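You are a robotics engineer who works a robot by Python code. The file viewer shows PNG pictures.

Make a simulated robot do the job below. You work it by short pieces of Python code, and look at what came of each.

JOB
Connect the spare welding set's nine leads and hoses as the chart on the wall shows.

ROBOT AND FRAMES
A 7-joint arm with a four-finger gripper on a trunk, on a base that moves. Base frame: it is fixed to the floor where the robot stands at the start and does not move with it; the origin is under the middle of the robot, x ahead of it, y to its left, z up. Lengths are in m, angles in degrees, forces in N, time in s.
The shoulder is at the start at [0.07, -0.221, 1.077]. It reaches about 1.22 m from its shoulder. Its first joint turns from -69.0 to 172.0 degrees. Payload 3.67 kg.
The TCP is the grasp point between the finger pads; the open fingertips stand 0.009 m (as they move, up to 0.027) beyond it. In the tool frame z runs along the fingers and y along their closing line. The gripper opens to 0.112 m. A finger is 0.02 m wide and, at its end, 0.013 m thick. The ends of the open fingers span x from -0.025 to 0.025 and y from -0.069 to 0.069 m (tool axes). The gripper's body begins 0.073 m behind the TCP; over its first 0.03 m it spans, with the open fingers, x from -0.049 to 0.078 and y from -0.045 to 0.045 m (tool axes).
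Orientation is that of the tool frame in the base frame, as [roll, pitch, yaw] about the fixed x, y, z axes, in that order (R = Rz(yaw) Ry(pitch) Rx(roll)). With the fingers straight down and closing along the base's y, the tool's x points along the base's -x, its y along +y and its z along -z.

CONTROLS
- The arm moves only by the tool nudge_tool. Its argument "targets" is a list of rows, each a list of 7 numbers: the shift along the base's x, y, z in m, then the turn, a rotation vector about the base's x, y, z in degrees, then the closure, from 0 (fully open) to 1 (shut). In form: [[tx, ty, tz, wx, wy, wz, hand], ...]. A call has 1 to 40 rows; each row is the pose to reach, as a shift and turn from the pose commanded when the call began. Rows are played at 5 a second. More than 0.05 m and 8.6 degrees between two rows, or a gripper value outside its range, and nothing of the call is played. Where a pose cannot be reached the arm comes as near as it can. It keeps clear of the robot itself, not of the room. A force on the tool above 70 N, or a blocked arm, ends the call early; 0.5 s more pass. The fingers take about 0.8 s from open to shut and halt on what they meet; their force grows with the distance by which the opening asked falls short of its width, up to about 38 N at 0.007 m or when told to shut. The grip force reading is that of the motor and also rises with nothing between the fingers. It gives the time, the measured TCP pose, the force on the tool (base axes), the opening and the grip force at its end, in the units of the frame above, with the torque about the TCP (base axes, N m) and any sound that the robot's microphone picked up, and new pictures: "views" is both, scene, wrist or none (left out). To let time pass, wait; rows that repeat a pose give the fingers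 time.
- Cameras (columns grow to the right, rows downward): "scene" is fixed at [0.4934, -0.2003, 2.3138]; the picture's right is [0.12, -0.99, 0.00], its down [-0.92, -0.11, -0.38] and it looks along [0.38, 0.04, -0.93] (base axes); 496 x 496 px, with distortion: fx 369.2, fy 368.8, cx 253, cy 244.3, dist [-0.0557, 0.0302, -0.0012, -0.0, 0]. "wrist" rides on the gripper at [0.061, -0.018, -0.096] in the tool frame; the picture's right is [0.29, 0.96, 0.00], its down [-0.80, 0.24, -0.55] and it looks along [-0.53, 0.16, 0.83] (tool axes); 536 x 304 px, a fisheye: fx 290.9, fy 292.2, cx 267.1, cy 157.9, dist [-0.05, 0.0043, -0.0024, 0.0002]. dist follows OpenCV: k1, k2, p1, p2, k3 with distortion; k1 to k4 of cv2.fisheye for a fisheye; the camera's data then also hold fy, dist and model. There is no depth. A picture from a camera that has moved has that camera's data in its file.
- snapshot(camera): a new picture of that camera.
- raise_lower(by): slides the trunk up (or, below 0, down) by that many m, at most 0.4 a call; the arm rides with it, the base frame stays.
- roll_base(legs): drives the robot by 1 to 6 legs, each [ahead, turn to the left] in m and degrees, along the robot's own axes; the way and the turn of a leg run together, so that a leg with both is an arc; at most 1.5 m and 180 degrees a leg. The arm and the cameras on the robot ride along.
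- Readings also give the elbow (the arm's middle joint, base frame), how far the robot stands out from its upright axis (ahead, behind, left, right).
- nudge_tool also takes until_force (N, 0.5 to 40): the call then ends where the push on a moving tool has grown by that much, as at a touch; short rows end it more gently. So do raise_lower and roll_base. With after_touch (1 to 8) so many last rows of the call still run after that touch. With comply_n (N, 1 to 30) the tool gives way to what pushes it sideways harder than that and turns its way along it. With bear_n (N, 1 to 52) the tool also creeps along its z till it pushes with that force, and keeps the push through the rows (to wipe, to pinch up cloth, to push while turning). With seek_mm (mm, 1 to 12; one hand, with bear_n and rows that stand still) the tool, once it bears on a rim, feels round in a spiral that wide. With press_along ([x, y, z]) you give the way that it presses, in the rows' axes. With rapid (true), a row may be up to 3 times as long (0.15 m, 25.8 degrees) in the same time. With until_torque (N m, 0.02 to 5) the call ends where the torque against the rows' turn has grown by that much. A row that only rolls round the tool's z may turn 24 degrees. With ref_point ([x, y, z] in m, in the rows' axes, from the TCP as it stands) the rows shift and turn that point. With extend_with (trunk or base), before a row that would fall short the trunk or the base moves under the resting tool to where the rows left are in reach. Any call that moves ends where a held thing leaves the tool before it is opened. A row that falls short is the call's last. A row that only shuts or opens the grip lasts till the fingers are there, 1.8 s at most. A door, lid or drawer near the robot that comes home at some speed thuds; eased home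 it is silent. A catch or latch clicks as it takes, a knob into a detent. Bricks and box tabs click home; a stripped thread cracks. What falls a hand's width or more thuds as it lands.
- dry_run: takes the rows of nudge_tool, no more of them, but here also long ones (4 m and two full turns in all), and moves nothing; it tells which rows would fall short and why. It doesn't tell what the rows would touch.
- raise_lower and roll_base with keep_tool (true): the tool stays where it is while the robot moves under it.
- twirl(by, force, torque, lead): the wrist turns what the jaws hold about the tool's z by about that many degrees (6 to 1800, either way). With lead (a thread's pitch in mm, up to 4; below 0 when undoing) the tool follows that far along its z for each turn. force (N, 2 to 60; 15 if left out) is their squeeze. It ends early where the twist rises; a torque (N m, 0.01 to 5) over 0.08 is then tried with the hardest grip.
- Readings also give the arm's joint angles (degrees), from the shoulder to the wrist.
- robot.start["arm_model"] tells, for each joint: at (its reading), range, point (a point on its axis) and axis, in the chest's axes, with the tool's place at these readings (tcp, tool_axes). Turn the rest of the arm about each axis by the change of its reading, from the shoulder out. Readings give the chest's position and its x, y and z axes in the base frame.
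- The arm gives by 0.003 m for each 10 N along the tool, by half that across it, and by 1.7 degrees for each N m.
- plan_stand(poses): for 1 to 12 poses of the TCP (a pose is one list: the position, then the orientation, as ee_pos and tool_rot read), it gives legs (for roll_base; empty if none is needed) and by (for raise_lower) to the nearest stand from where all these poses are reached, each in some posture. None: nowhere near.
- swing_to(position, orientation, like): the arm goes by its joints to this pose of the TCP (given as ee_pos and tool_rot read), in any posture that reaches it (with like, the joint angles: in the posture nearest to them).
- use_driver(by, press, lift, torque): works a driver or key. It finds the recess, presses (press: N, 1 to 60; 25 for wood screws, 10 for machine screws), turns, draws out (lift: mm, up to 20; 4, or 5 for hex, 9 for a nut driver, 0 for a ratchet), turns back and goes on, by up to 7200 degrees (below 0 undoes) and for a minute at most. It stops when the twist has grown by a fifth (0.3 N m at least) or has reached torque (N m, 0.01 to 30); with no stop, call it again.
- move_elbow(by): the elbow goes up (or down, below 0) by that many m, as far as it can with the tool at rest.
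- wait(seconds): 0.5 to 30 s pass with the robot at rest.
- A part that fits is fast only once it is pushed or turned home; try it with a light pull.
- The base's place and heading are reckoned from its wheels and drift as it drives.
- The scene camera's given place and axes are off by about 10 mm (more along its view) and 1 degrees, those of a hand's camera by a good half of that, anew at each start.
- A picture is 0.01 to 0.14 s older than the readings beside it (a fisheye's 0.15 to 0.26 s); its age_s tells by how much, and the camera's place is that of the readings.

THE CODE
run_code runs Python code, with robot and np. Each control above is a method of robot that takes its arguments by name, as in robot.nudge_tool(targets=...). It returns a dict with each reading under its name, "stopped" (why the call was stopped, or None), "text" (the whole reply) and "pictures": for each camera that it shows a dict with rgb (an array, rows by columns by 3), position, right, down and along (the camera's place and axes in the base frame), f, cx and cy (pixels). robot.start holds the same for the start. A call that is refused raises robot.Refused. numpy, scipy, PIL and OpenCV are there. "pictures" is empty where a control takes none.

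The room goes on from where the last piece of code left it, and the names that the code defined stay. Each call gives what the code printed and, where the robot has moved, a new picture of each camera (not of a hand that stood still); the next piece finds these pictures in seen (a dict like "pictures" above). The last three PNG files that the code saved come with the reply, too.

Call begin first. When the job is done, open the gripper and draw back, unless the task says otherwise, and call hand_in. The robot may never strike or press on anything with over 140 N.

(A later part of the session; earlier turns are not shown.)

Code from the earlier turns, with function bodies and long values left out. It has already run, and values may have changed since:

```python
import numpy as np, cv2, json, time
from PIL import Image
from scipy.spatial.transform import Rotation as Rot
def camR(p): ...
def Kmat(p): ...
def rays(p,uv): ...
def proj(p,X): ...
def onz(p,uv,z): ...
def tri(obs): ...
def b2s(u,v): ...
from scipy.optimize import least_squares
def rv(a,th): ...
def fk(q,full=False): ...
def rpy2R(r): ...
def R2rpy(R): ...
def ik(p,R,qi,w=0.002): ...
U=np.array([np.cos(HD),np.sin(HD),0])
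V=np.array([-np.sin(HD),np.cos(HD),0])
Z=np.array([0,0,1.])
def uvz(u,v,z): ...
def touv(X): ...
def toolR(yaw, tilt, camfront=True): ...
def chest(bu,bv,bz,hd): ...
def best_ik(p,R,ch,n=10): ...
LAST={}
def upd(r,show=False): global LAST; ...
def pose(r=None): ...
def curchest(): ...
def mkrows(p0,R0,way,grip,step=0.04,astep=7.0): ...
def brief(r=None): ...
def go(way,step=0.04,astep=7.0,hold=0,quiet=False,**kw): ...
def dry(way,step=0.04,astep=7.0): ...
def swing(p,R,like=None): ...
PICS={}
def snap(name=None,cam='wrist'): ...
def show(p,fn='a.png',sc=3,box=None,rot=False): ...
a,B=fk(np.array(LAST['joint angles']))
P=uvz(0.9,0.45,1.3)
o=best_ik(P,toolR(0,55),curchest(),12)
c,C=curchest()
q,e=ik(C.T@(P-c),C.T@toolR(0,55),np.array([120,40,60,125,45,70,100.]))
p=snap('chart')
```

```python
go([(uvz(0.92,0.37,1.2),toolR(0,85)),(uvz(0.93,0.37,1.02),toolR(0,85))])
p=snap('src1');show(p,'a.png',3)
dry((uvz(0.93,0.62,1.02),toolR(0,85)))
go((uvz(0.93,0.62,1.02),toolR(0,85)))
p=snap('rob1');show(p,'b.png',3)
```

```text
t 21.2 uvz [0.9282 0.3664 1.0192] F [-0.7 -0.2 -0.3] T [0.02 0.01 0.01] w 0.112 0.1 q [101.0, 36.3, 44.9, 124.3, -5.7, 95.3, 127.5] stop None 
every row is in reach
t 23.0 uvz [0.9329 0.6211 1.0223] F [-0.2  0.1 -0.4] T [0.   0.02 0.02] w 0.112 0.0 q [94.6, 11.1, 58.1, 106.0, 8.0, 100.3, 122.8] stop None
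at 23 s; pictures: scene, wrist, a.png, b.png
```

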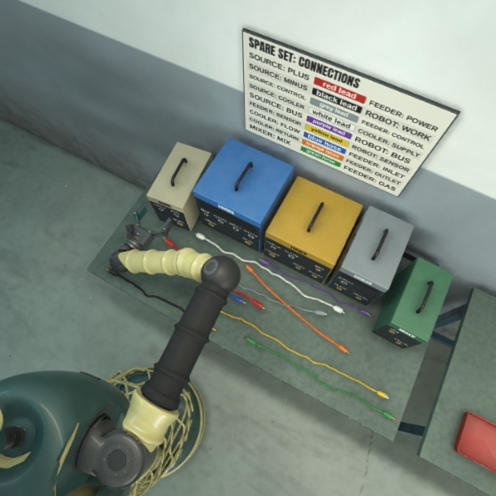

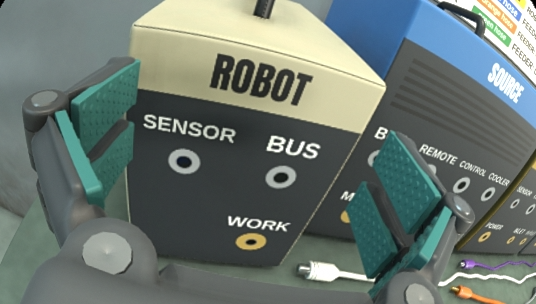

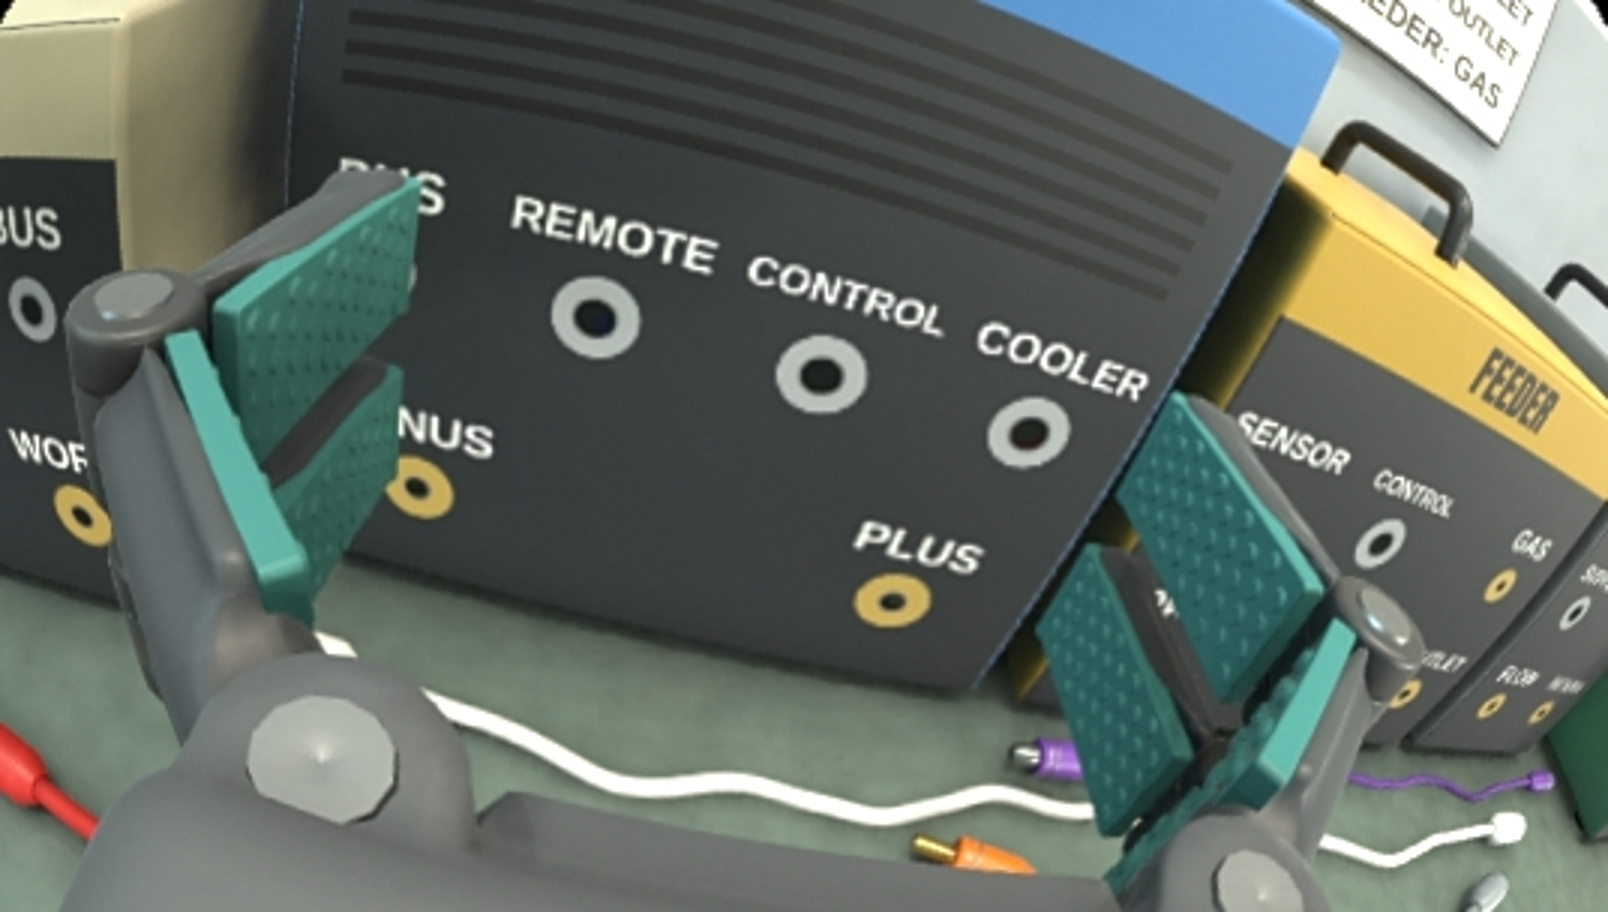

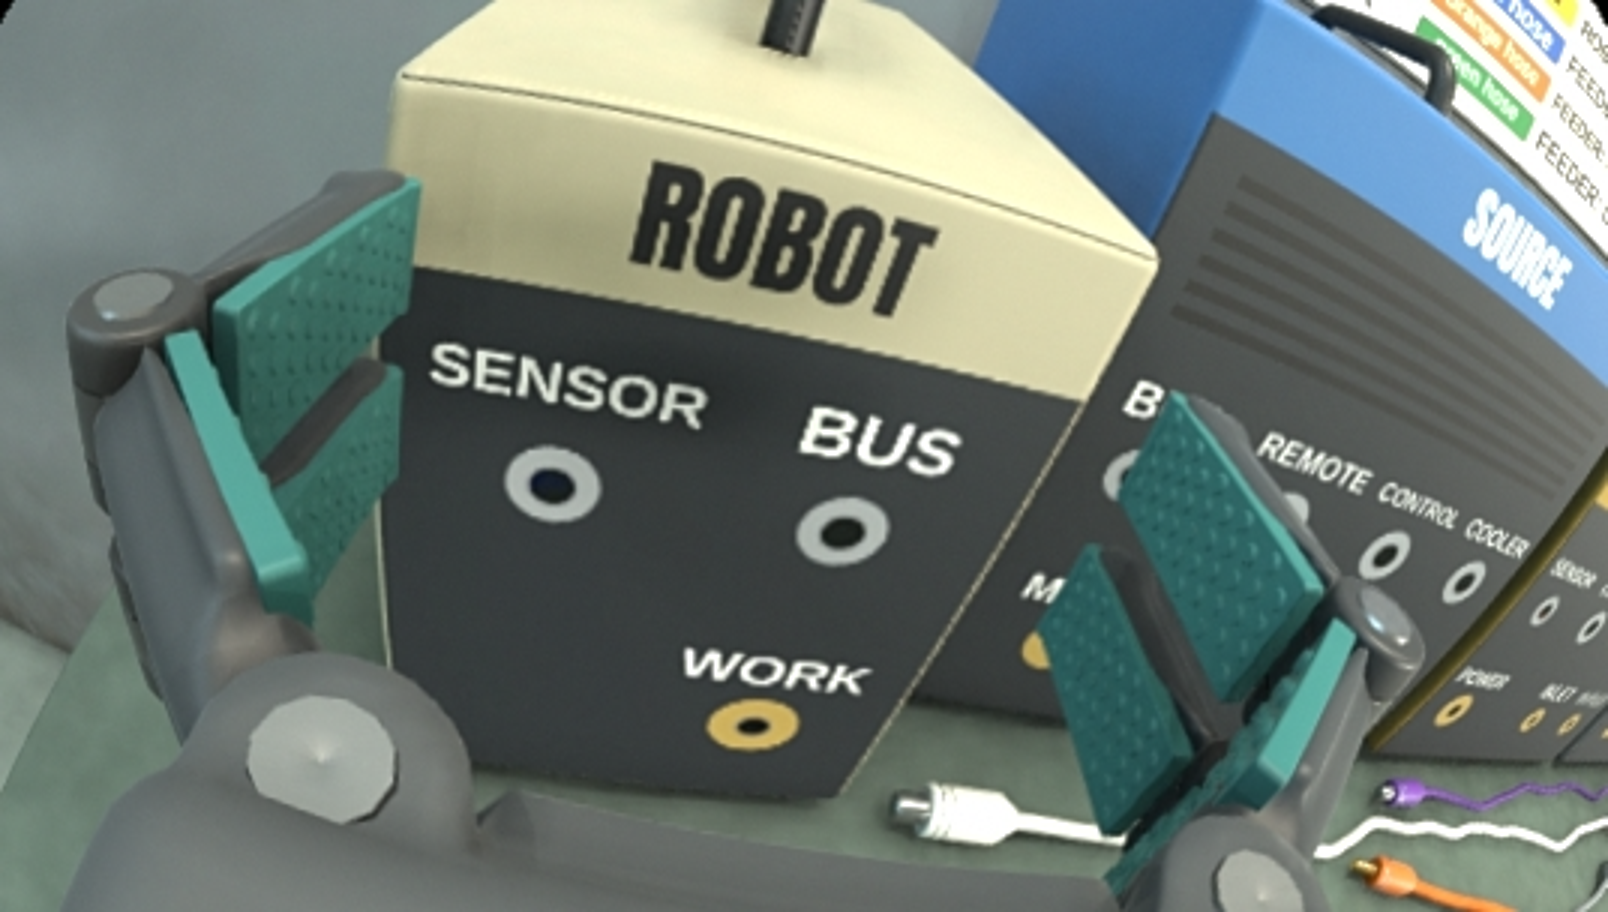

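```python
go((uvz(0.93,0.09,1.02),toolR(0,80)))
p=snap('fed1');show(p,'a.png',3)
go((uvz(0.93,-0.15,1.02),toolR(0,80)))
p=snap('coo1');show(p,'b.png',3)
go([(uvz(0.83,-0.15,1.02),toolR(0,80)),(uvz(0.83,-0.36,1.02),toolR(0,80))])
p=snap('mix1');show(p,'c.png',3)
```

```text
t 27.0 uvz [0.9301 0.0908 1.0194] F [0.  0.  0.2] T [ 0.02 -0.01  0.04] w 0.112 0.0 q [117.7, 72.1, 27.9, 127.9, -21.1, 65.3, 121.5] stop None 
t 29.6 uvz [ 0.929  -0.1472  1.0214] F [-0.5 -0.2  0. ] T [-0.01  0.01 -0.02] w 0.112 0.0 q [125.0, 105.6, 37.4, 115.8, -18.9, 26.2, 97.8] stop None 
t 32.8 uvz [ 0.8284 -0.3605  1.0206] F [0.  0.2 0.3] T [ 0.02 -0.    0.01] w 0.112 0.1 q [110.6, 120.9, 58.4, 106.4, -12.5, 0.2, 87.5] stop None
at 33 s; pictures: scene, wrist, a.png, b.png, c.png
```

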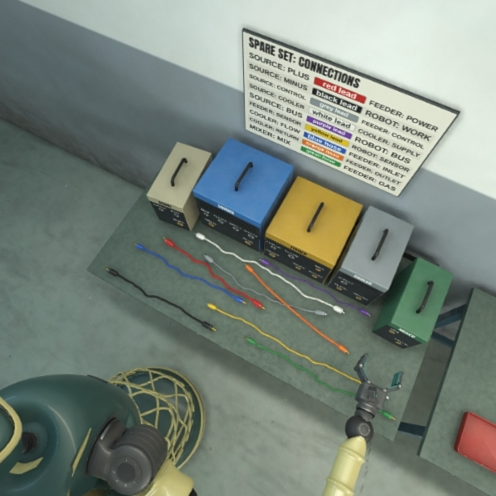

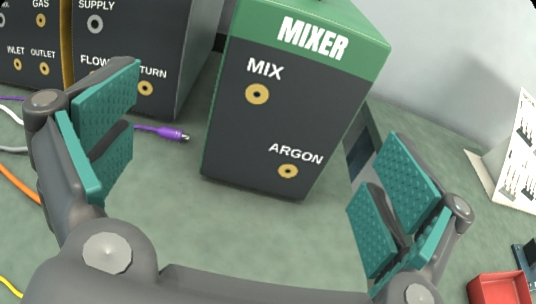

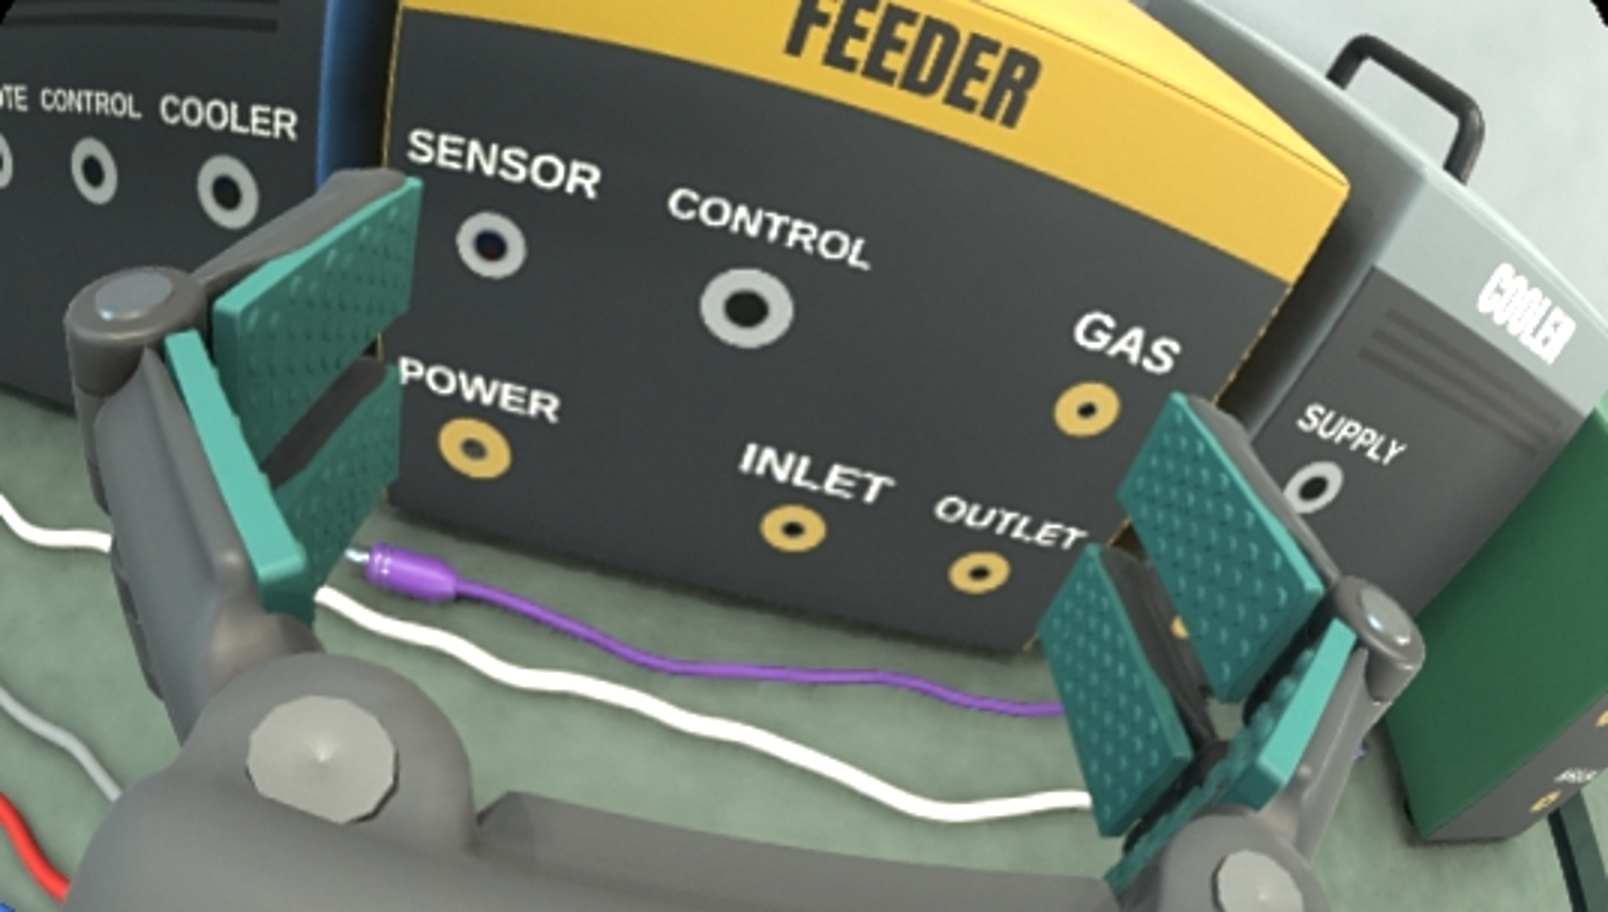

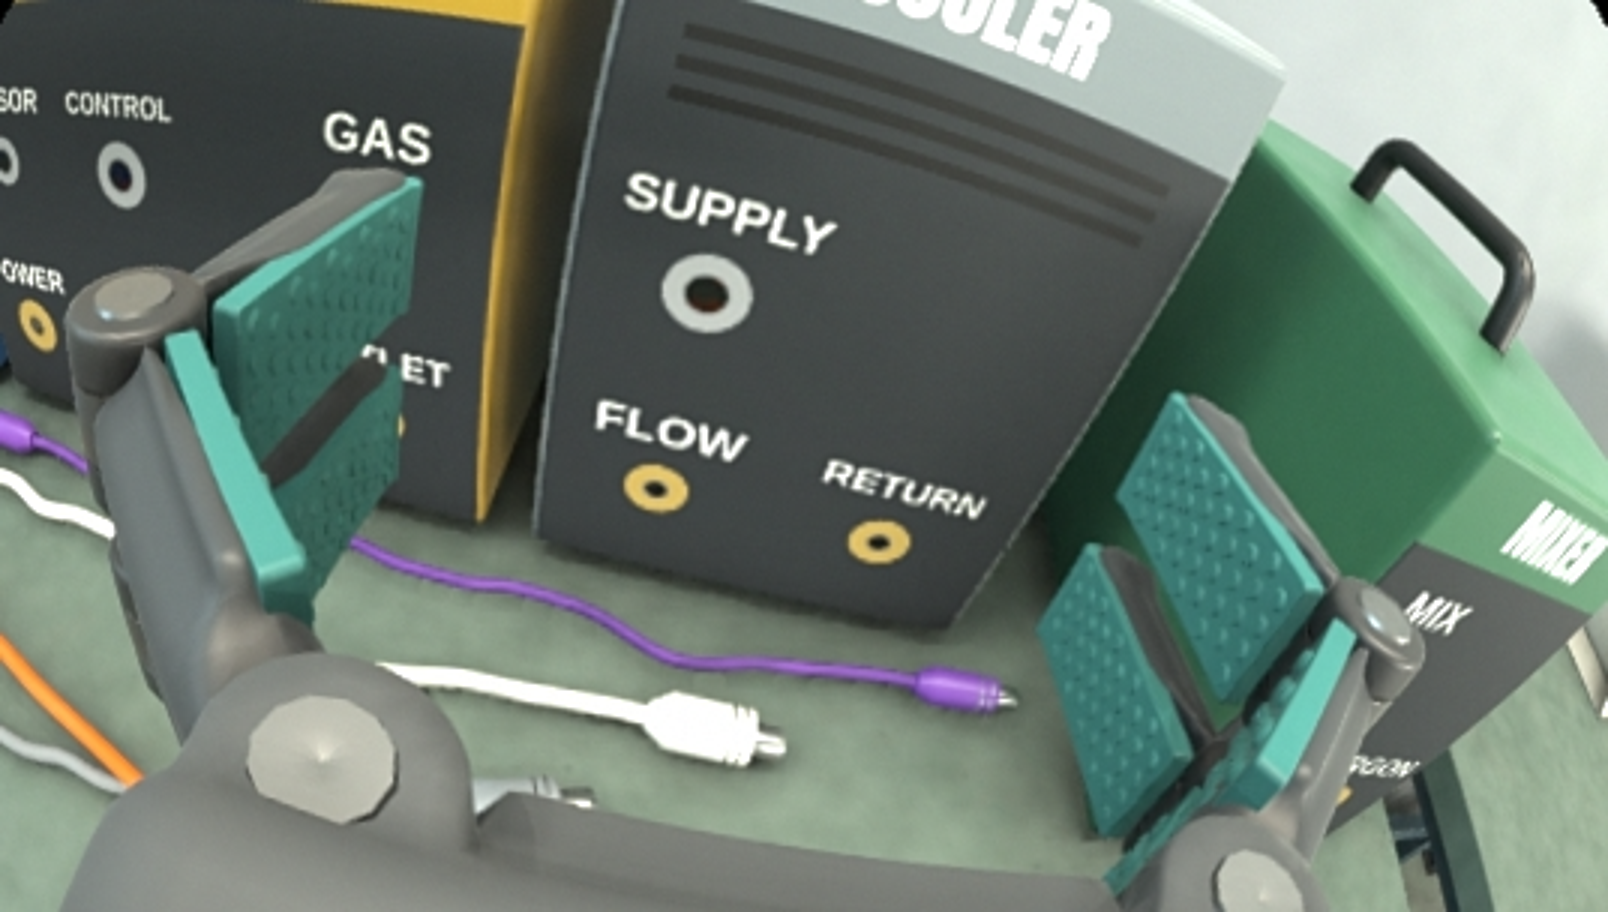

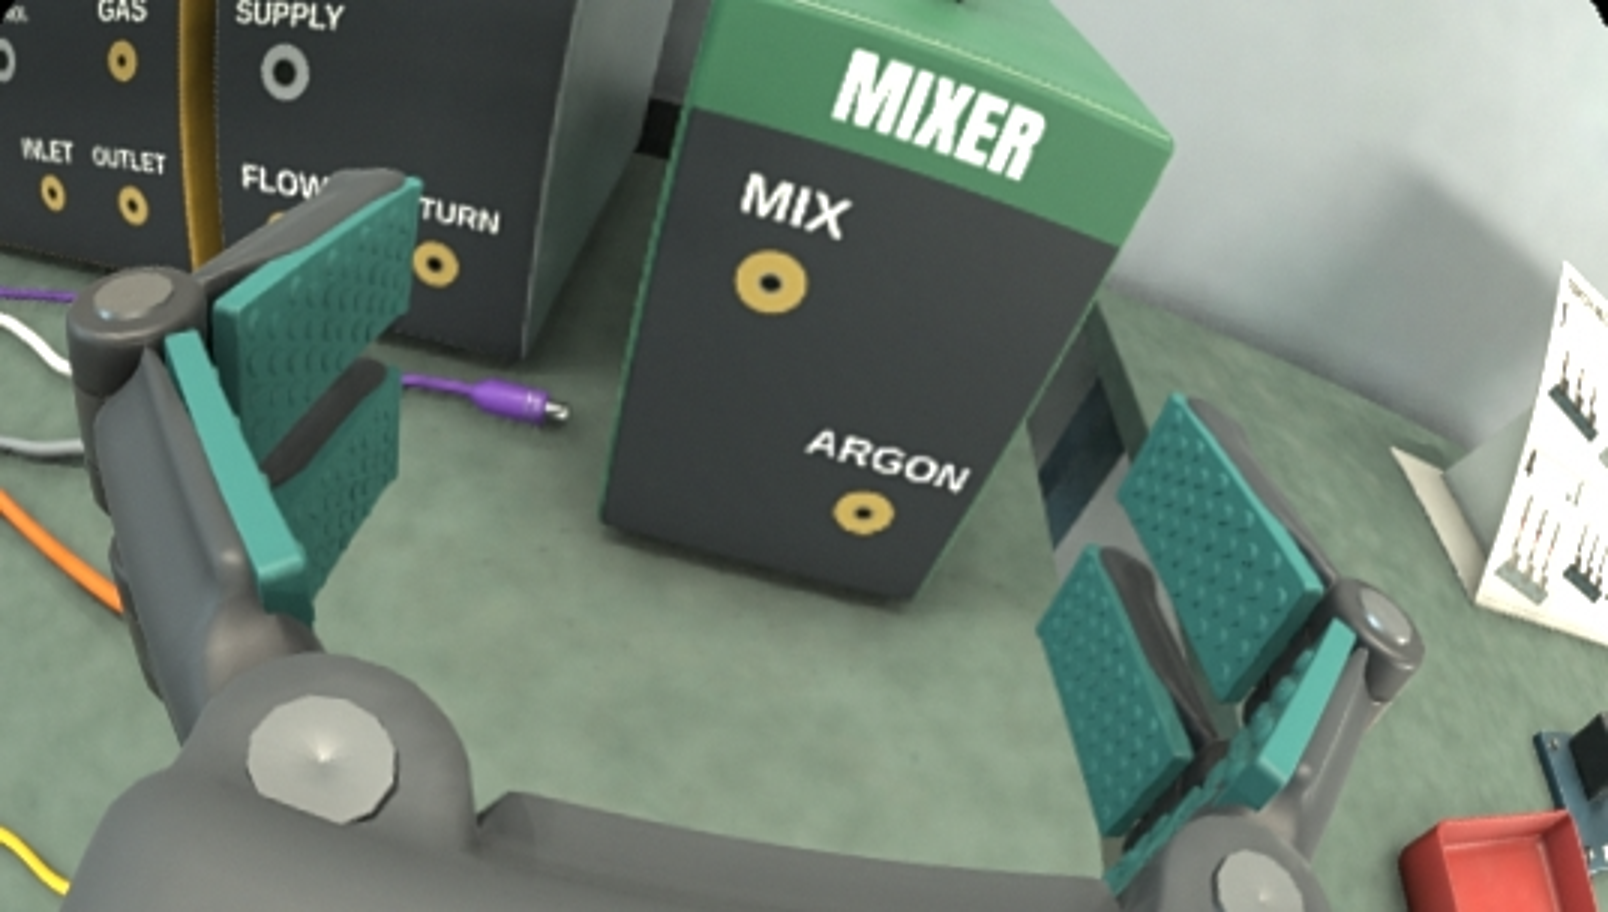

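```python
def z3(u,v): return ((u+0.5)/3-0.5,(v+0.5)/3-0.5)
OB={'R_SENSOR':[('rob1',553,484)],
'R_BUS':[('rob1',842,532),('src1',32,309)],
'R_WORK':[('rob1',752,725),('src1',83,515)],
'S_MINUS':[('src1',420,487),('rob1',1043,650)],
'S_REMOTE':[('src1',595,317)],
'S_CONTROL':[('src1',821,374),('rob1',1384,556),('fed1',94,171)],
'S_COOLER':[('src1',1028,432),('rob1',1464,582),('fed1',227,191)],
'S_PLUS':[('src1',892,601)],
'F_SENSOR':[('fed1',491,245),('rob1',1545,611)],
'F_CONTROL':[('fed1',746,308),('src1',1380,543),('coo1',122,174)],
'F_GAS':[('fed1',1086,409),('src1',1499,586),('mix1',122,61)],
'F_POWER':[('fed1',474,448),('coo1',38,325),('rob1',1454,711)],
'F_INLET':[('fed1',793,528),('mix1',53,193)],
'F_OUTLET':[('fed1',979,573),('mix1',133,205)],
'C_SUPPLY':[('coo1',707,293),('mix1',285,71),('fed1',1313,487)],
'C_FLOW':[('coo1',656,488),('src1',1491,706)],
'C_RETURN':[('coo1',878,542),('mix1',436,264)],
'M_MIX':[('mix1',771,282)],'M_ARGON':[('mix1',863,513),('fed1',1545,802)]}
SK={}
for k,o in OB.items():
    if len(o)>1:
        X,e=tri([(PICS[n],z3(a,b)) for n,a,b in o]);SK[k]=X;print(k,touv(X),np.round(e,4))
def onplane(p,uv,X0,n):
    d=rays(p,uv); return p['position']+d*(((X0-p['position'])@n)/(d@n))[:,None]
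for k,ref in dict(R_SENSOR='R_BUS',S_REMOTE='S_CONTROL',S_PLUS='S_COOLER',M_MIX='M_ARGON').items():
    n,a,b=OB[k][0];SK[k]=onplane(PICS[n],z3(a,b),SK[ref],U)[0];print(k,touv(SK[k]))
SK['S_BUS']=onplane(PICS['h0'],(427/2,272/2),SK['S_MINUS'],U)[0];print(touv(SK['S_BUS']))
for n in ('src1','rob1'):
    p=PICS[n];tp,tR=p['tool'];print(tR.T@(p['position']-tp),(tR.T@camR(p)).T)
```

```text
R_BUS [0.9984 0.5922 0.956 ] [0.0007 0.0007]
R_WORK [0.9985 0.5928 0.8697] [0.0007 0.0007]
S_MINUS [1.0668 0.4727 0.8624] [0.0009 0.0009]
S_CONTROL [1.0614 0.3466 0.9569] [0.0018 0.0012 0.0018]
S_COOLER [1.0617 0.2769 0.9571] [0.0018 0.0011 0.0018]
F_SENSOR [1.0633 0.1774 0.9566] [0.0009 0.0009]
F_CONTROL [1.0637 0.0967 0.9567] [0.0009 0.0017 0.0011]
F_GAS [ 1.0639 -0.0168  0.9567] [0.0007 0.0021 0.0015]
F_POWER [1.0631 0.1779 0.8715] [0.0008 0.0006 0.0013]
F_INLET [1.0628 0.0581 0.8733] [0. 0.]
F_OUTLET [ 1.0635 -0.0168  0.8729] [0.0005 0.0005]
C_SUPPLY [ 1.0656 -0.1279  0.9574] [0.0009 0.0011 0.0009]
C_FLOW [ 1.0657 -0.1283  0.8701] [0.001 0.001]
C_RETURN [ 1.066  -0.213   0.8717] [0.0004 0.0004]
M_ARGON [ 0.9771 -0.4198  0.8696] [0.0007 0.0007]
R_SENSOR [0.9984 0.6634 0.9496]
S_REMOTE [1.0614 0.4153 0.9553]
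S_PLUS [1.0617 0.2901 0.8694]
M_MIX [ 0.9771 -0.3598  0.9579]
[1.0668 0.4867 0.9328]
[ 0.0616 -0.0183 -0.0964] [[ 0.289   0.9574  0.0035]
 [-0.7962  0.2423 -0.5544]
 [-0.5316  0.1575  0.8322]]
[ 0.061  -0.0178 -0.0977] [[ 0.2882  0.9576 -0.0021]
 [-0.7984  0.2391 -0.5525]
 [-0.5285  0.1609  0.8336]]
at 33 s; pictures: none, as the robot has not moved
```

```python
r=robot.snapshot(camera='wrist');print({k:v for k,v in r.items() if k not in('pictures',)})
def roll(R,a): return R@Rot.from_euler('z',a,degrees=True).as_matrix()
def snap(name=None,cam='wrist',settle=True):
    if settle: upd(robot.wait(seconds=0.5))
    r=robot.snapshot(camera=cam); p=r['pictures'][cam]; p['tool']=pose(); p['w']=LAST['grip_width']
    if name: PICS[name]=p
    return p
CAL=[]
def cal(u,v,z,yaw,tilt,rl=0):
    go((uvz(u,v,z),roll(toolR(yaw,tilt),rl)),quiet=True); n='c%d'%len(CAL); snap(n); CAL.append(n); brief()
cal(0.86,-0.38,0.98,0,70)
cal(0.84,-0.28,1.0,-25,75,15)
cal(0.86,-0.16,0.98,-20,85,-15)
cal(0.95,-0.13,0.97,0,65)
cal(0.95,-0.02,0.97,-20,65,-20)
cal(0.96,0.05,0.96,0,60,20)
cal(0.93,0.05,0.98,25,80,0)
```

```text
{'stopped': None, 'text': 'taken', 'taken': ''}
t 34.2 uvz [ 0.8609 -0.3801  0.9792] F [0.7 0.1 0.4] T [-0.03 -0.01 -0.01] w 0.112 0.1 q [95.9, 111.9, 64.0, 100.5, -8.8, 1.0, 91.4] stop None 
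t 36.3 uvz [ 0.8418 -0.2786  1.0008] F [ 0.8 -0.7  0.9] T [-0.01 -0.    0.  ] w 0.112 0.0 q [112.5, 113.4, 49.3, 118.4, -9.5, 44.3, 108.5] stop None 
t 38.3 uvz [ 0.858  -0.1608  0.979 ] F [-0.5  0.1 -0.1] T [ 0.03  0.01 -0.01] w 0.112 0.2 q [110.0, 101.4, 37.8, 123.2, -31.5, 59.9, 100.1] stop None 
t 40.5 uvz [ 0.95   -0.1264  0.9717] F [-0.8  0.3 -0.1] T [ 0.03 -0.02  0.  ] w 0.112 0.0 q [108.9, 95.9, 48.6, 113.3, 4.7, 28.8, 85.7] stop None 
t 43.1 uvz [ 0.9513 -0.0266  0.967 ] F [ 0.1 -0.4  0.2] T [-0.03  0.02  0.02] w 0.112 0.0 q [106.9, 79.1, 45.0, 120.9, 4.4, 65.8, 88.6] stop None 
t 45.7 uvz [0.9592 0.0497 0.9603] F [ 0.6 -0.3  0.3] T [-0.02  0.01 -0.03] w 0.112 0.1 q [103.8, 78.9, 49.9, 121.0, 8.1, 48.4, 116.4] stop None 
t 48.2 uvz [0.9309 0.0482 0.9803] F [ 0.8 -1.  -0.3] T [-0.02 -0.04 -0.01] w 0.112 0.0 q [97.9, 88.2, 50.5, 118.0, -57.3, 25.4, 137.5] stop None
at 48 s; pictures: scene, wrist
```

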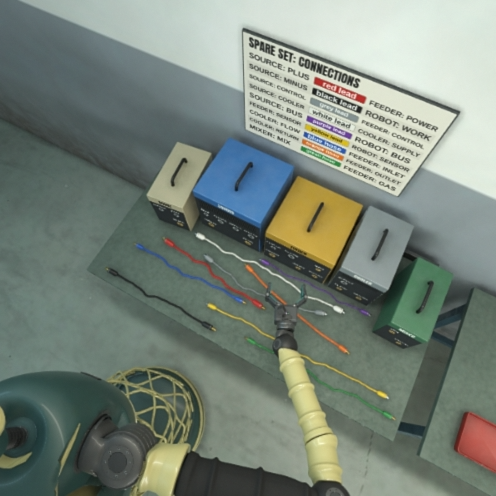

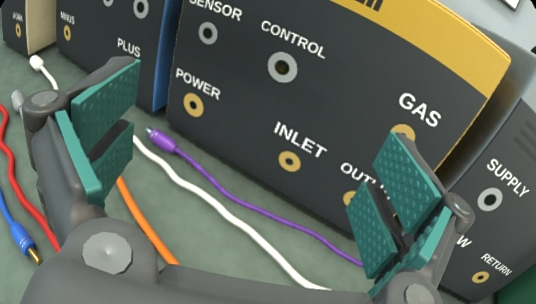

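```python
cal(0.96,0.17,0.96,10,60,-20)
cal(0.94,0.22,0.98,-15,70,20)
cal(0.96,0.31,0.95,0,65,0)
cal(0.93,0.33,0.98,25,75,25)
cal(0.94,0.44,0.96,0,70,-25)
cal(0.91,0.47,0.99,-10,65,10)
cal(0.89,0.53,0.97,25,70,0)
cal(0.89,0.63,0.96,0,62,0)
cal(0.89,0.63,0.99,15,75,-25)
cal(0.87,0.58,0.99,10,70,25)
ims=[PICS[n]['rgb'] for n in CAL]
while len(ims)%3: ims.append(ims[0]*0)
Image.fromarray(np.vstack([np.hstack(ims[i:i+3]) for i in range(0,len(ims),3)])).save('a.png')
```

```text
t 50.2 uvz [0.9593 0.1702 0.959 ] F [-0.1  0.3 -0.8] T [ 0.01 -0.02  0.02] w 0.112 0.1 q [108.6, 66.5, 42.1, 122.8, 4.3, 48.6, 84.5] stop None 
t 53.0 uvz [0.9404 0.2207 0.9805] F [-0.4 -0.1  0.4] T [-0.   -0.02  0.01] w 0.112 0.1 q [90.9, 55.6, 61.2, 125.3, 5.1, 89.9, 134.4] stop None 
t 55.1 uvz [0.96   0.3117 0.9495] F [ 1.1 -0.5 -0.6] T [-0.    0.01 -0.02] w 0.112 0.1 q [95.0, 48.3, 55.2, 121.3, 6.3, 75.8, 114.8] stop None 
t 57.1 uvz [0.9295 0.3282 0.9802] F [-0.2 -0.2  0.1] T [0.03 0.02 0.03] w 0.112 0.1 q [90.0, 59.8, 59.9, 125.4, -17.4, 52.0, 133.7] stop None 
t 59.4 uvz [0.9389 0.4412 0.9596] F [-0.2 -0.9 -0.2] T [ 0.   -0.01 -0.02] w 0.112 0.0 q [96.8, 30.7, 52.8, 118.2, 9.7, 87.0, 98.4] stop None 
t 61.4 uvz [0.9112 0.47   0.9911] F [0.1 0.6 0. ] T [0.01 0.04 0.01] w 0.112 0.1 q [87.7, 30.0, 70.5, 118.2, 19.0, 100.5, 124.7] stop None 
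t 63.5 uvz [0.8884 0.5294 0.9703] F [-0.3 -0.8  1. ] T [ 0.03  0.02 -0.01] w 0.112 0.2 q [92.7, 33.3, 58.4, 122.1, -2.1, 70.2, 112.0] stop None 
t 65.8 uvz [0.8918 0.6293 0.9593] F [-0.3 -0.2 -0.2] T [-0.05 -0.02  0.02] w 0.112 0.0 q [87.4, 14.7, 69.2, 107.9, 22.2, 94.0, 114.3] stop None 
t 68.0 uvz [0.8898 0.6307 0.9894] F [0.5 0.6 0. ] T [-0.01  0.04 -0.03] w 0.112 0.2 q [97.4, 14.3, 55.4, 113.6, 8.3, 85.9, 98.3] stop None 
t 70.5 uvz [0.87   0.5804 0.9907] F [0.6 0.2 0.1] T [-0.02 -0.03 -0.02] w 0.112 0.1 q [83.7, 24.9, 71.7, 119.1, 5.6, 91.9, 131.8] stop None
at 70 s; pictures: scene, wrist, a.png
```

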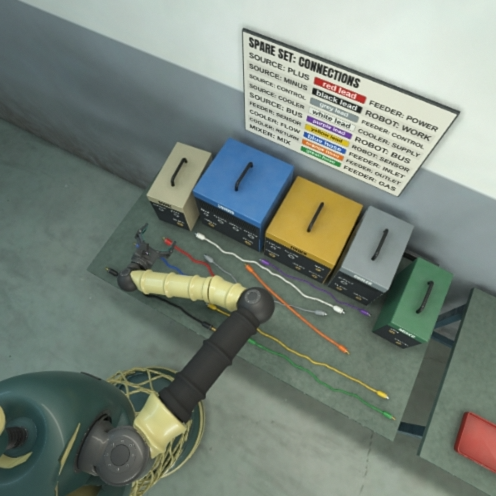

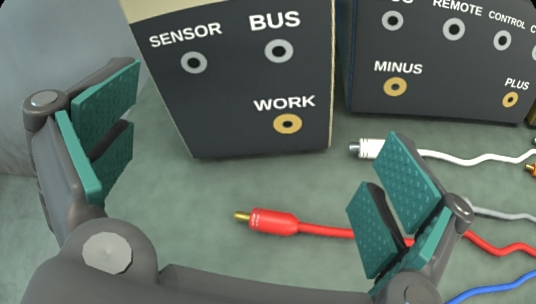

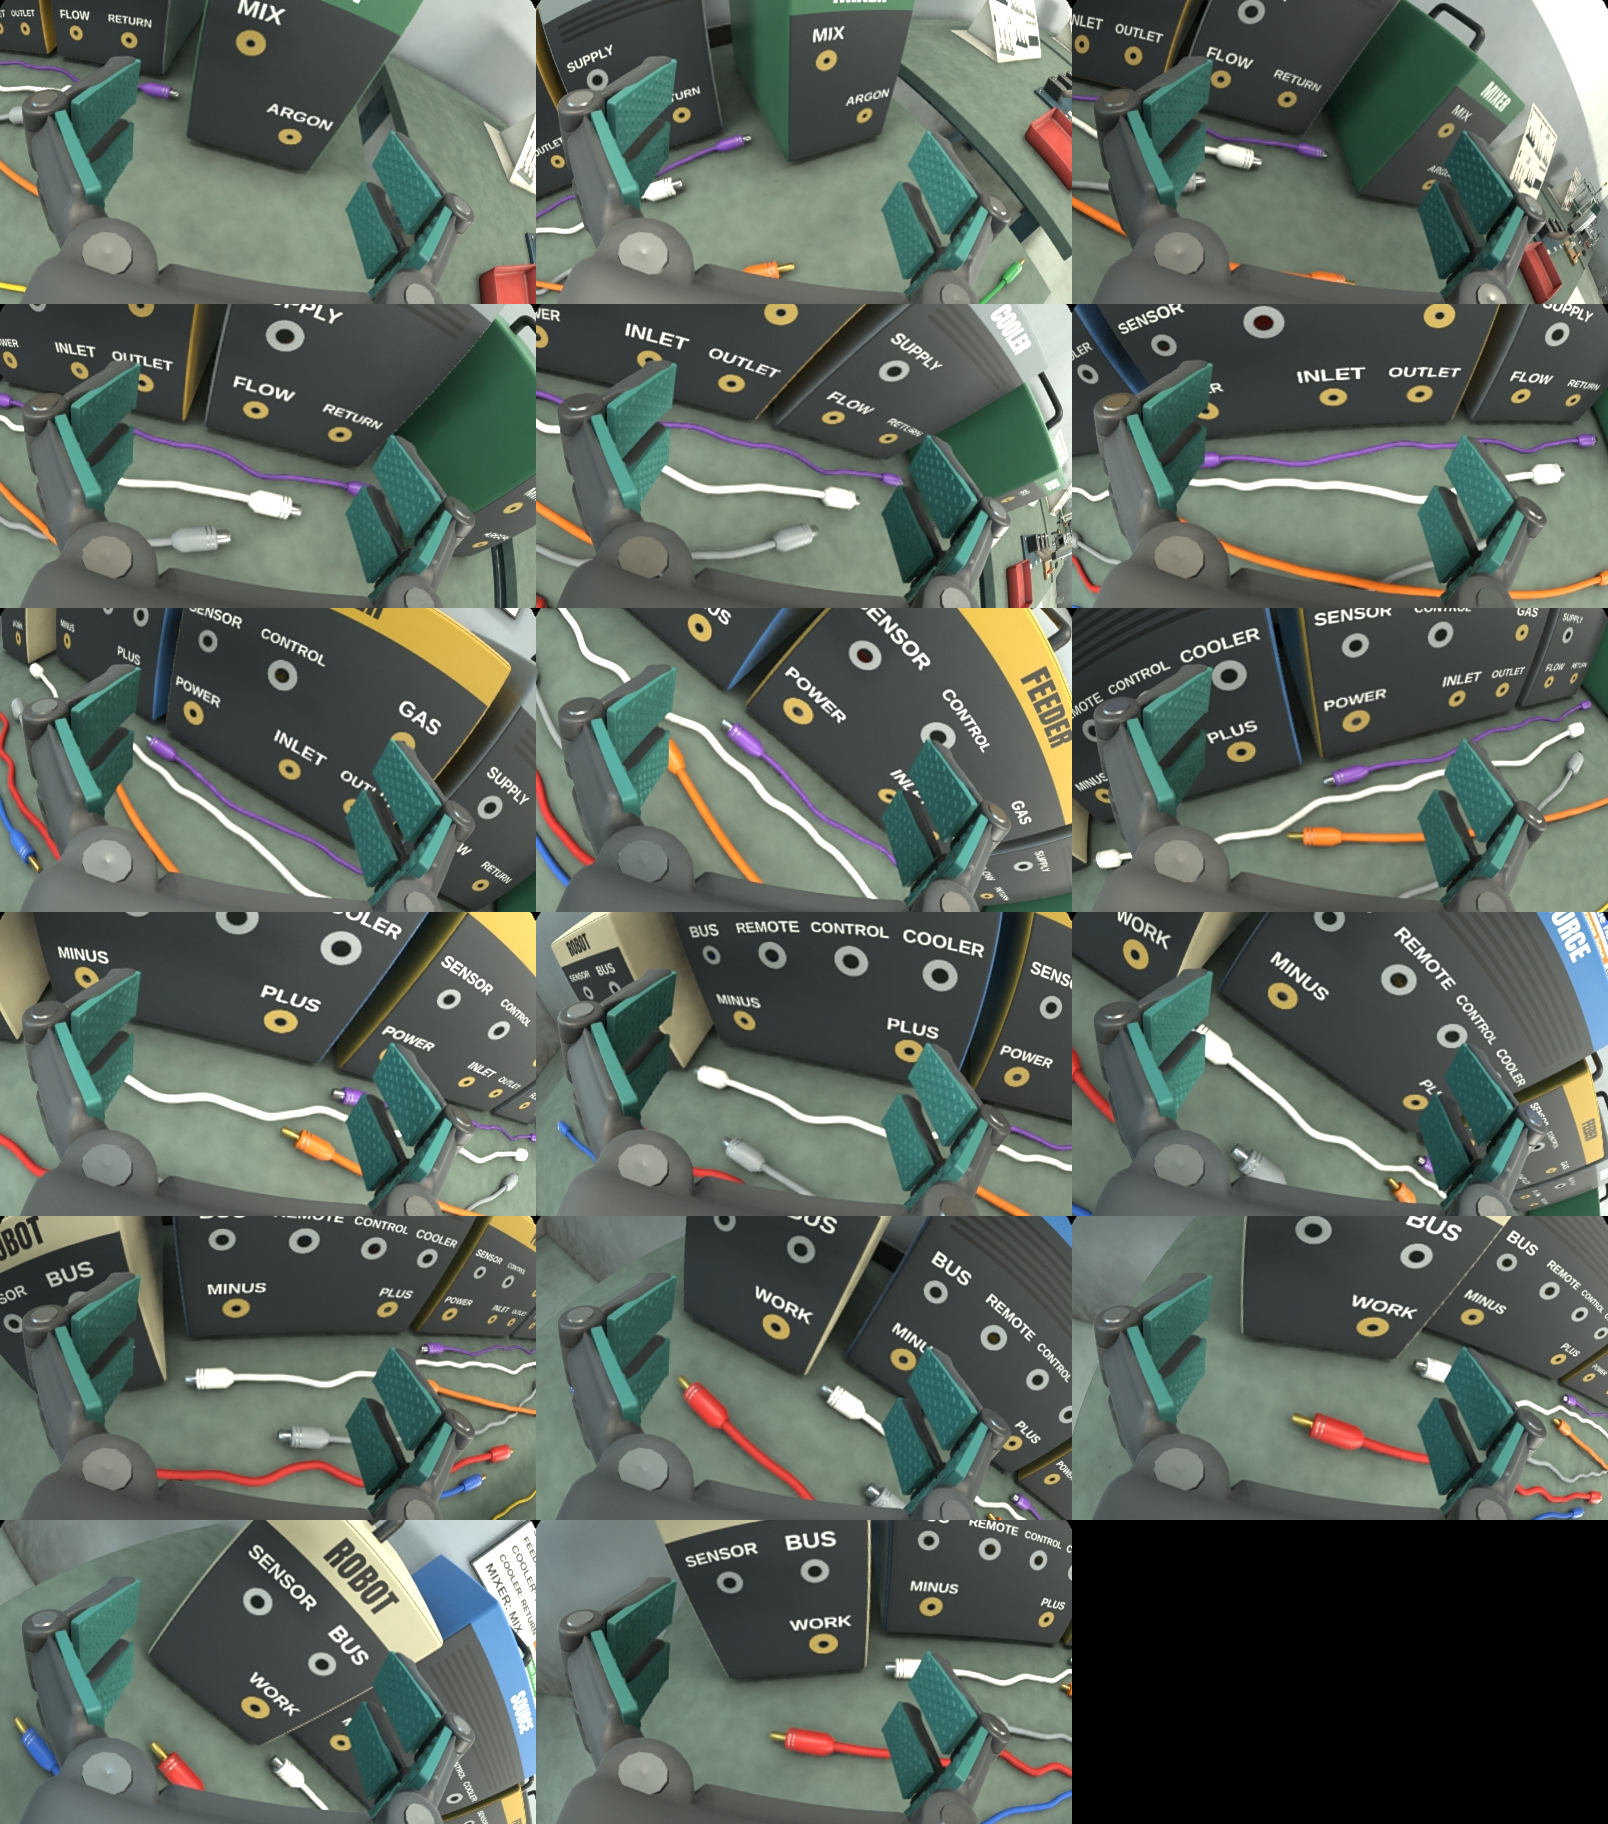

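```python
from scipy import ndimage as ndi
SK['S_BUS']=uvz(1.063,0.485,0.957);SK['S_MINUS']=uvz(1.063,0.47,0.87);SK['R_SENSOR']=uvz(0.998,0.663,0.956)
HE=np.zeros(6)
def cc(p,he=None):
    he=HE if he is None else he
    if p['model']!='fisheye' or p.get('cc'): return p
    R=camR(p); u,_,vt=np.linalg.svd(R);R=u@vt
    q=dict(p); q['position']=p['position']+R@he[:3]; R2=R@Rot.from_rotvec(he[3:]).as_matrix()
    q['right'],q['down'],q['along']=R2.T; q['cc']=True; return q
def rectify(p,X0,ex,ey,half=(0.025,0.025),res=0.00025):
    a=np.arange(-half[0],half[0]+1e-9,res);b=np.arange(-half[1],half[1]+1e-9,res)
    A,B=np.meshgrid(a,b);P=X0+A[...,None]*ex+B[...,None]*ey
    uv=proj(p,P.reshape(-1,3)).reshape(*A.shape,2).astype(np.float32)
    return cv2.remap(p['rgb'],uv[...,0],uv[...,1],cv2.INTER_CUBIC),uv
FM=np.zeros((304,536),np.uint8)
cv2.fillPoly(FM,[np.array([(0,304),(18,275),(58,246),(28,190),(20,100),(60,86),(110,55),(143,56),(140,105),(136,160),(108,205),(160,245),(165,260),(365,285),(343,210),(360,180),(370,165),(390,128),(415,138),(450,190),(478,212),(452,285),(452,304)])],1)
def ring(p,X,half=0.026,usemask=True):
    res=0.00025
    im,uv=rectify(p,X,-V,-Z,(half,half),res)
    g=im[...,:2].astype(float).mean(2); n=g.shape[0]//2
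    bg=np.percentile(g,30);hi=np.percentile(g[n-70:n+70,n-70:n+70],88)
    if hi-bg<25: return None
    m=ndi.binary_fill_holes(g>(bg+hi)/2); lab,N=ndi.label(m); best=None
    for i in range(1,N+1):
        mm=lab==i;ar=mm.sum()
        if ar<np.pi*(0.008/res)**2 or ar>np.pi*(0.017/res)**2: continue
        cs,_=cv2.findContours(mm.astype(np.uint8),cv2.RETR_EXTERNAL,cv2.CHAIN_APPROX_NONE);c=cs[0][:,0].astype(float)
        if c.min()<2 or c.max()>2*n-2: continue
        (cx,cy),(a,b),ang=cv2.fitEllipse(c.astype(np.float32))
        rr=np.hypot(c[:,0]-cx,c[:,1]-cy)
        px=uv[c[:,1].astype(int),c[:,0].astype(int)]
        if px[:,0].min()<1 or px[:,0].max()>534 or px[:,1].min()<1 or px[:,1].max()>302: continue
        if usemask and FM[px[:,1].astype(int),px[:,0].astype(int)].any(): continue
        if rr.std()*res>0.0006: continue
        d=np.hypot(cx-n,cy-n)
        if best is None or d<best[0]: best=(d,cx,cy,rr.mean()*res,rr.std()*res)
    if best is None: return None
    Xc=X-V*(best[1]-n)*res-Z*(best[2]-n)*res
    return proj(p,Xc)[0],best[3],Xc
def detect(names):
    O=[]
    for n in names:
        p=cc(PICS[n])
        for k,X in SK.items():
            d=X-p['position'];L=np.linalg.norm(d)
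            if L>0.42 or d@U/L<0.5 or d@p['along']/L<0.5: continue
            o=ring(p,X)
            if o is not None: O.append((n,k,o[0],o[1]))
    return O
def bundle(O):
    ks=sorted({o[1] for o in O});ns=sorted({o[0] for o in O})
    G={n:([ks.index(o[1]) for o in O if o[0]==n],np.array([o[2] for o in O if o[0]==n])) for n in ns}
    def f(x):
        X=x[6:].reshape(-1,3);return np.concatenate([(proj(cc(PICS[n],x[:6]),X[G[n][0]])-G[n][1]).ravel() for n in ns])
    r=least_squares(f,np.r_[HE,np.array([SK[k] for k in ks]).ravel()],loss='soft_l1',f_scale=0.5,x_scale=0.001)
    i=0
    for n in ns:
        m=len(G[n][0]);e=r.fun[i:i+2*m].reshape(-1,2);i+=2*m;print(n,m,e.mean(0).round(2),e.std(0).round(2))
    print('rms',r.fun.std(),'HE',r.x[:3]*1000,np.degrees(r.x[3:6]))
    cov=np.linalg.pinv(r.jac.T@r.jac)*r.fun.var();print('sd',np.sqrt(np.diag(cov))[:6]*1000)
    return r.x[:6],dict(zip(ks,r.x[6:].reshape(-1,3)))
O=detect(CAL);HE,sk=bundle(O);SK.update(sk)
O=detect(CAL+['src1','rob1','fed1','coo1','mix1']);HE,sk=bundle(O);SK.update(sk)
for k in sorted(SK): print(k,touv(SK[k]),len([o for o in O if o[1]==k]),np.mean([o[3] for o in O if o[1]==k]).round(4))
```

```text
c0 4 [-0.11  0.47] [0.12 0.19]
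c1 2 [-1.83 -2.81] [1.67 0.53]
c10 7 [0.19 0.26] [0.34 0.19]
c11 2 [-0.25 -1.97] [0.1 0.1]
c12 7 [0.36 0.6 ] [0.82 0.34]
c13 5 [-0.23 -0.16] [0.07 0.31]
c14 5 [0.11 0.04] [0.23 0.3 ]
c15 2 [ 0.85 -0.44] [0.65 0.14]
c16 6 [ 0.03 -0.36] [0.11 0.4 ]
c2 4 [ 0.03 -0.04] [0.14 0.21]
c3 3 [ 0.33 -0.53] [0.28 0.17]
c4 3 [-0.02  0.23] [0.11 0.08]
c5 7 [ 0.02 -0.03] [0.16 0.24]
c6 6 [0.06 0.12] [0.52 0.17]
c7 3 [-0.84 -0.17] [0.6  0.31]
c8 7 [-0.79 -0.28] [0.72 0.21]
c9 4 [0.73 0.68] [0.35 0.22]
rms 0.7010210516550236 HE [ 4.1316  1.6744 -6.4135] [ 0.1136  0.2379 -0.0766]
sd [0.6819 1.0137 0.5753 3.1798 2.0663 1.0333]
c0 4 [-0.55  0.02] [0.29 0.15]
c1 2 [-2.05 -3.02] [1.87 0.49]
c10 7 [0.09 0.33] [0.34 0.22]
c11 2 [-0.33 -2.15] [0.17 0.1 ]
c12 7 [0.14 0.62] [0.75 0.21]
c13 5 [-0.25 -0.03] [0.17 0.31]
c14 5 [-0.24  0.03] [0.7 0.1]
c15 2 [-0.05 -1.62] [0.51 0.27]
c16 6 [-0.09 -0.34] [0.11 0.11]
c2 4 [-0.21 -0.12] [0.29 0.17]
c3 3 [-0.03 -0.87] [0.49 0.23]
c4 3 [-0.08 -0.05] [0.27 0.1 ]
c5 7 [-0.2  -0.17] [0.39 0.34]
c6 6 [-0.16 -0.04] [0.61 0.24]
c7 3 [-0.74 -0.36] [0.48 0.47]
c8 7 [-1.12 -0.26] [0.68 0.23]
c9 4 [0.79 0.95] [0.23 0.27]
coo1 4 [0.82 0.27] [0.35 0.28]
fed1 7 [1.65 0.79] [0.99 0.32]
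mix1 3 [1.08 0.5 ] [0.71 0.35]
rob1 3 [1.94 0.51] [0.78 0.21]
src1 5 [ 0.15 -1.9 ] [0.35 0.42]
rms 0.9308642422146622 HE [ 3.5644  0.9804 -5.8745] [ 0.0264  0.3612 -0.1357]
sd [0.859  1.3408 0.6951 4.0676 2.5382 1.2638]
C_FLOW [ 1.0604 -0.1339  0.8765] 5 0.0115
C_RETURN [ 1.0611 -0.2195  0.8764] 5 0.0115
C_SUPPLY [ 1.0597 -0.1334  0.962 ] 6 0.0135
F_CONTROL [1.059  0.0908 0.9613] 7 0.0136
F_GAS [ 1.0548 -0.0192  0.9649] 2 0.0104
F_INLET [1.0596 0.0505 0.876 ] 5 0.0115
F_OUTLET [ 1.0604 -0.0248  0.8758] 5 0.0115
F_POWER [1.0573 0.1703 0.8776] 5 0.0139
F_SENSOR [1.0587 0.1704 0.9615] 8 0.011
M_ARGON [ 0.9654 -0.4235  0.8829] 3 0.0109
M_MIX [ 0.9723 -0.3659  0.9622] 4 0.0111
R_BUS [0.9945 0.586  0.9602] 5 0.011
R_SENSOR [0.9875 0.657  0.9586] 3 0.0113
numpy/_core/fromnumeric.py:3860: RuntimeWarning: Mean of empty slice.
  return _methods._mean(a, axis=axis, dtype=dtype,
numpy/_core/_methods.py:144: RuntimeWarning: invalid value encountered in scalar divide
  ret = ret.dtype.type(ret / rcount)
R_WORK [0.9985 0.5928 0.8697] 0 nan
S_BUS [1.0551 0.4807 0.9619] 5 0.0111
S_CONTROL [1.056  0.3411 0.9623] 8 0.0135
S_COOLER [1.0581 0.2711 0.9615] 5 0.0136
S_MINUS [1.055  0.4656 0.877 ] 6 0.014
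S_PLUS [1.0591 0.2853 0.8746] 5 0.0142
S_REMOTE [1.0553 0.4107 0.962 ] 7 0.0135
at 70 s; pictures: none, as the robot has not moved
```

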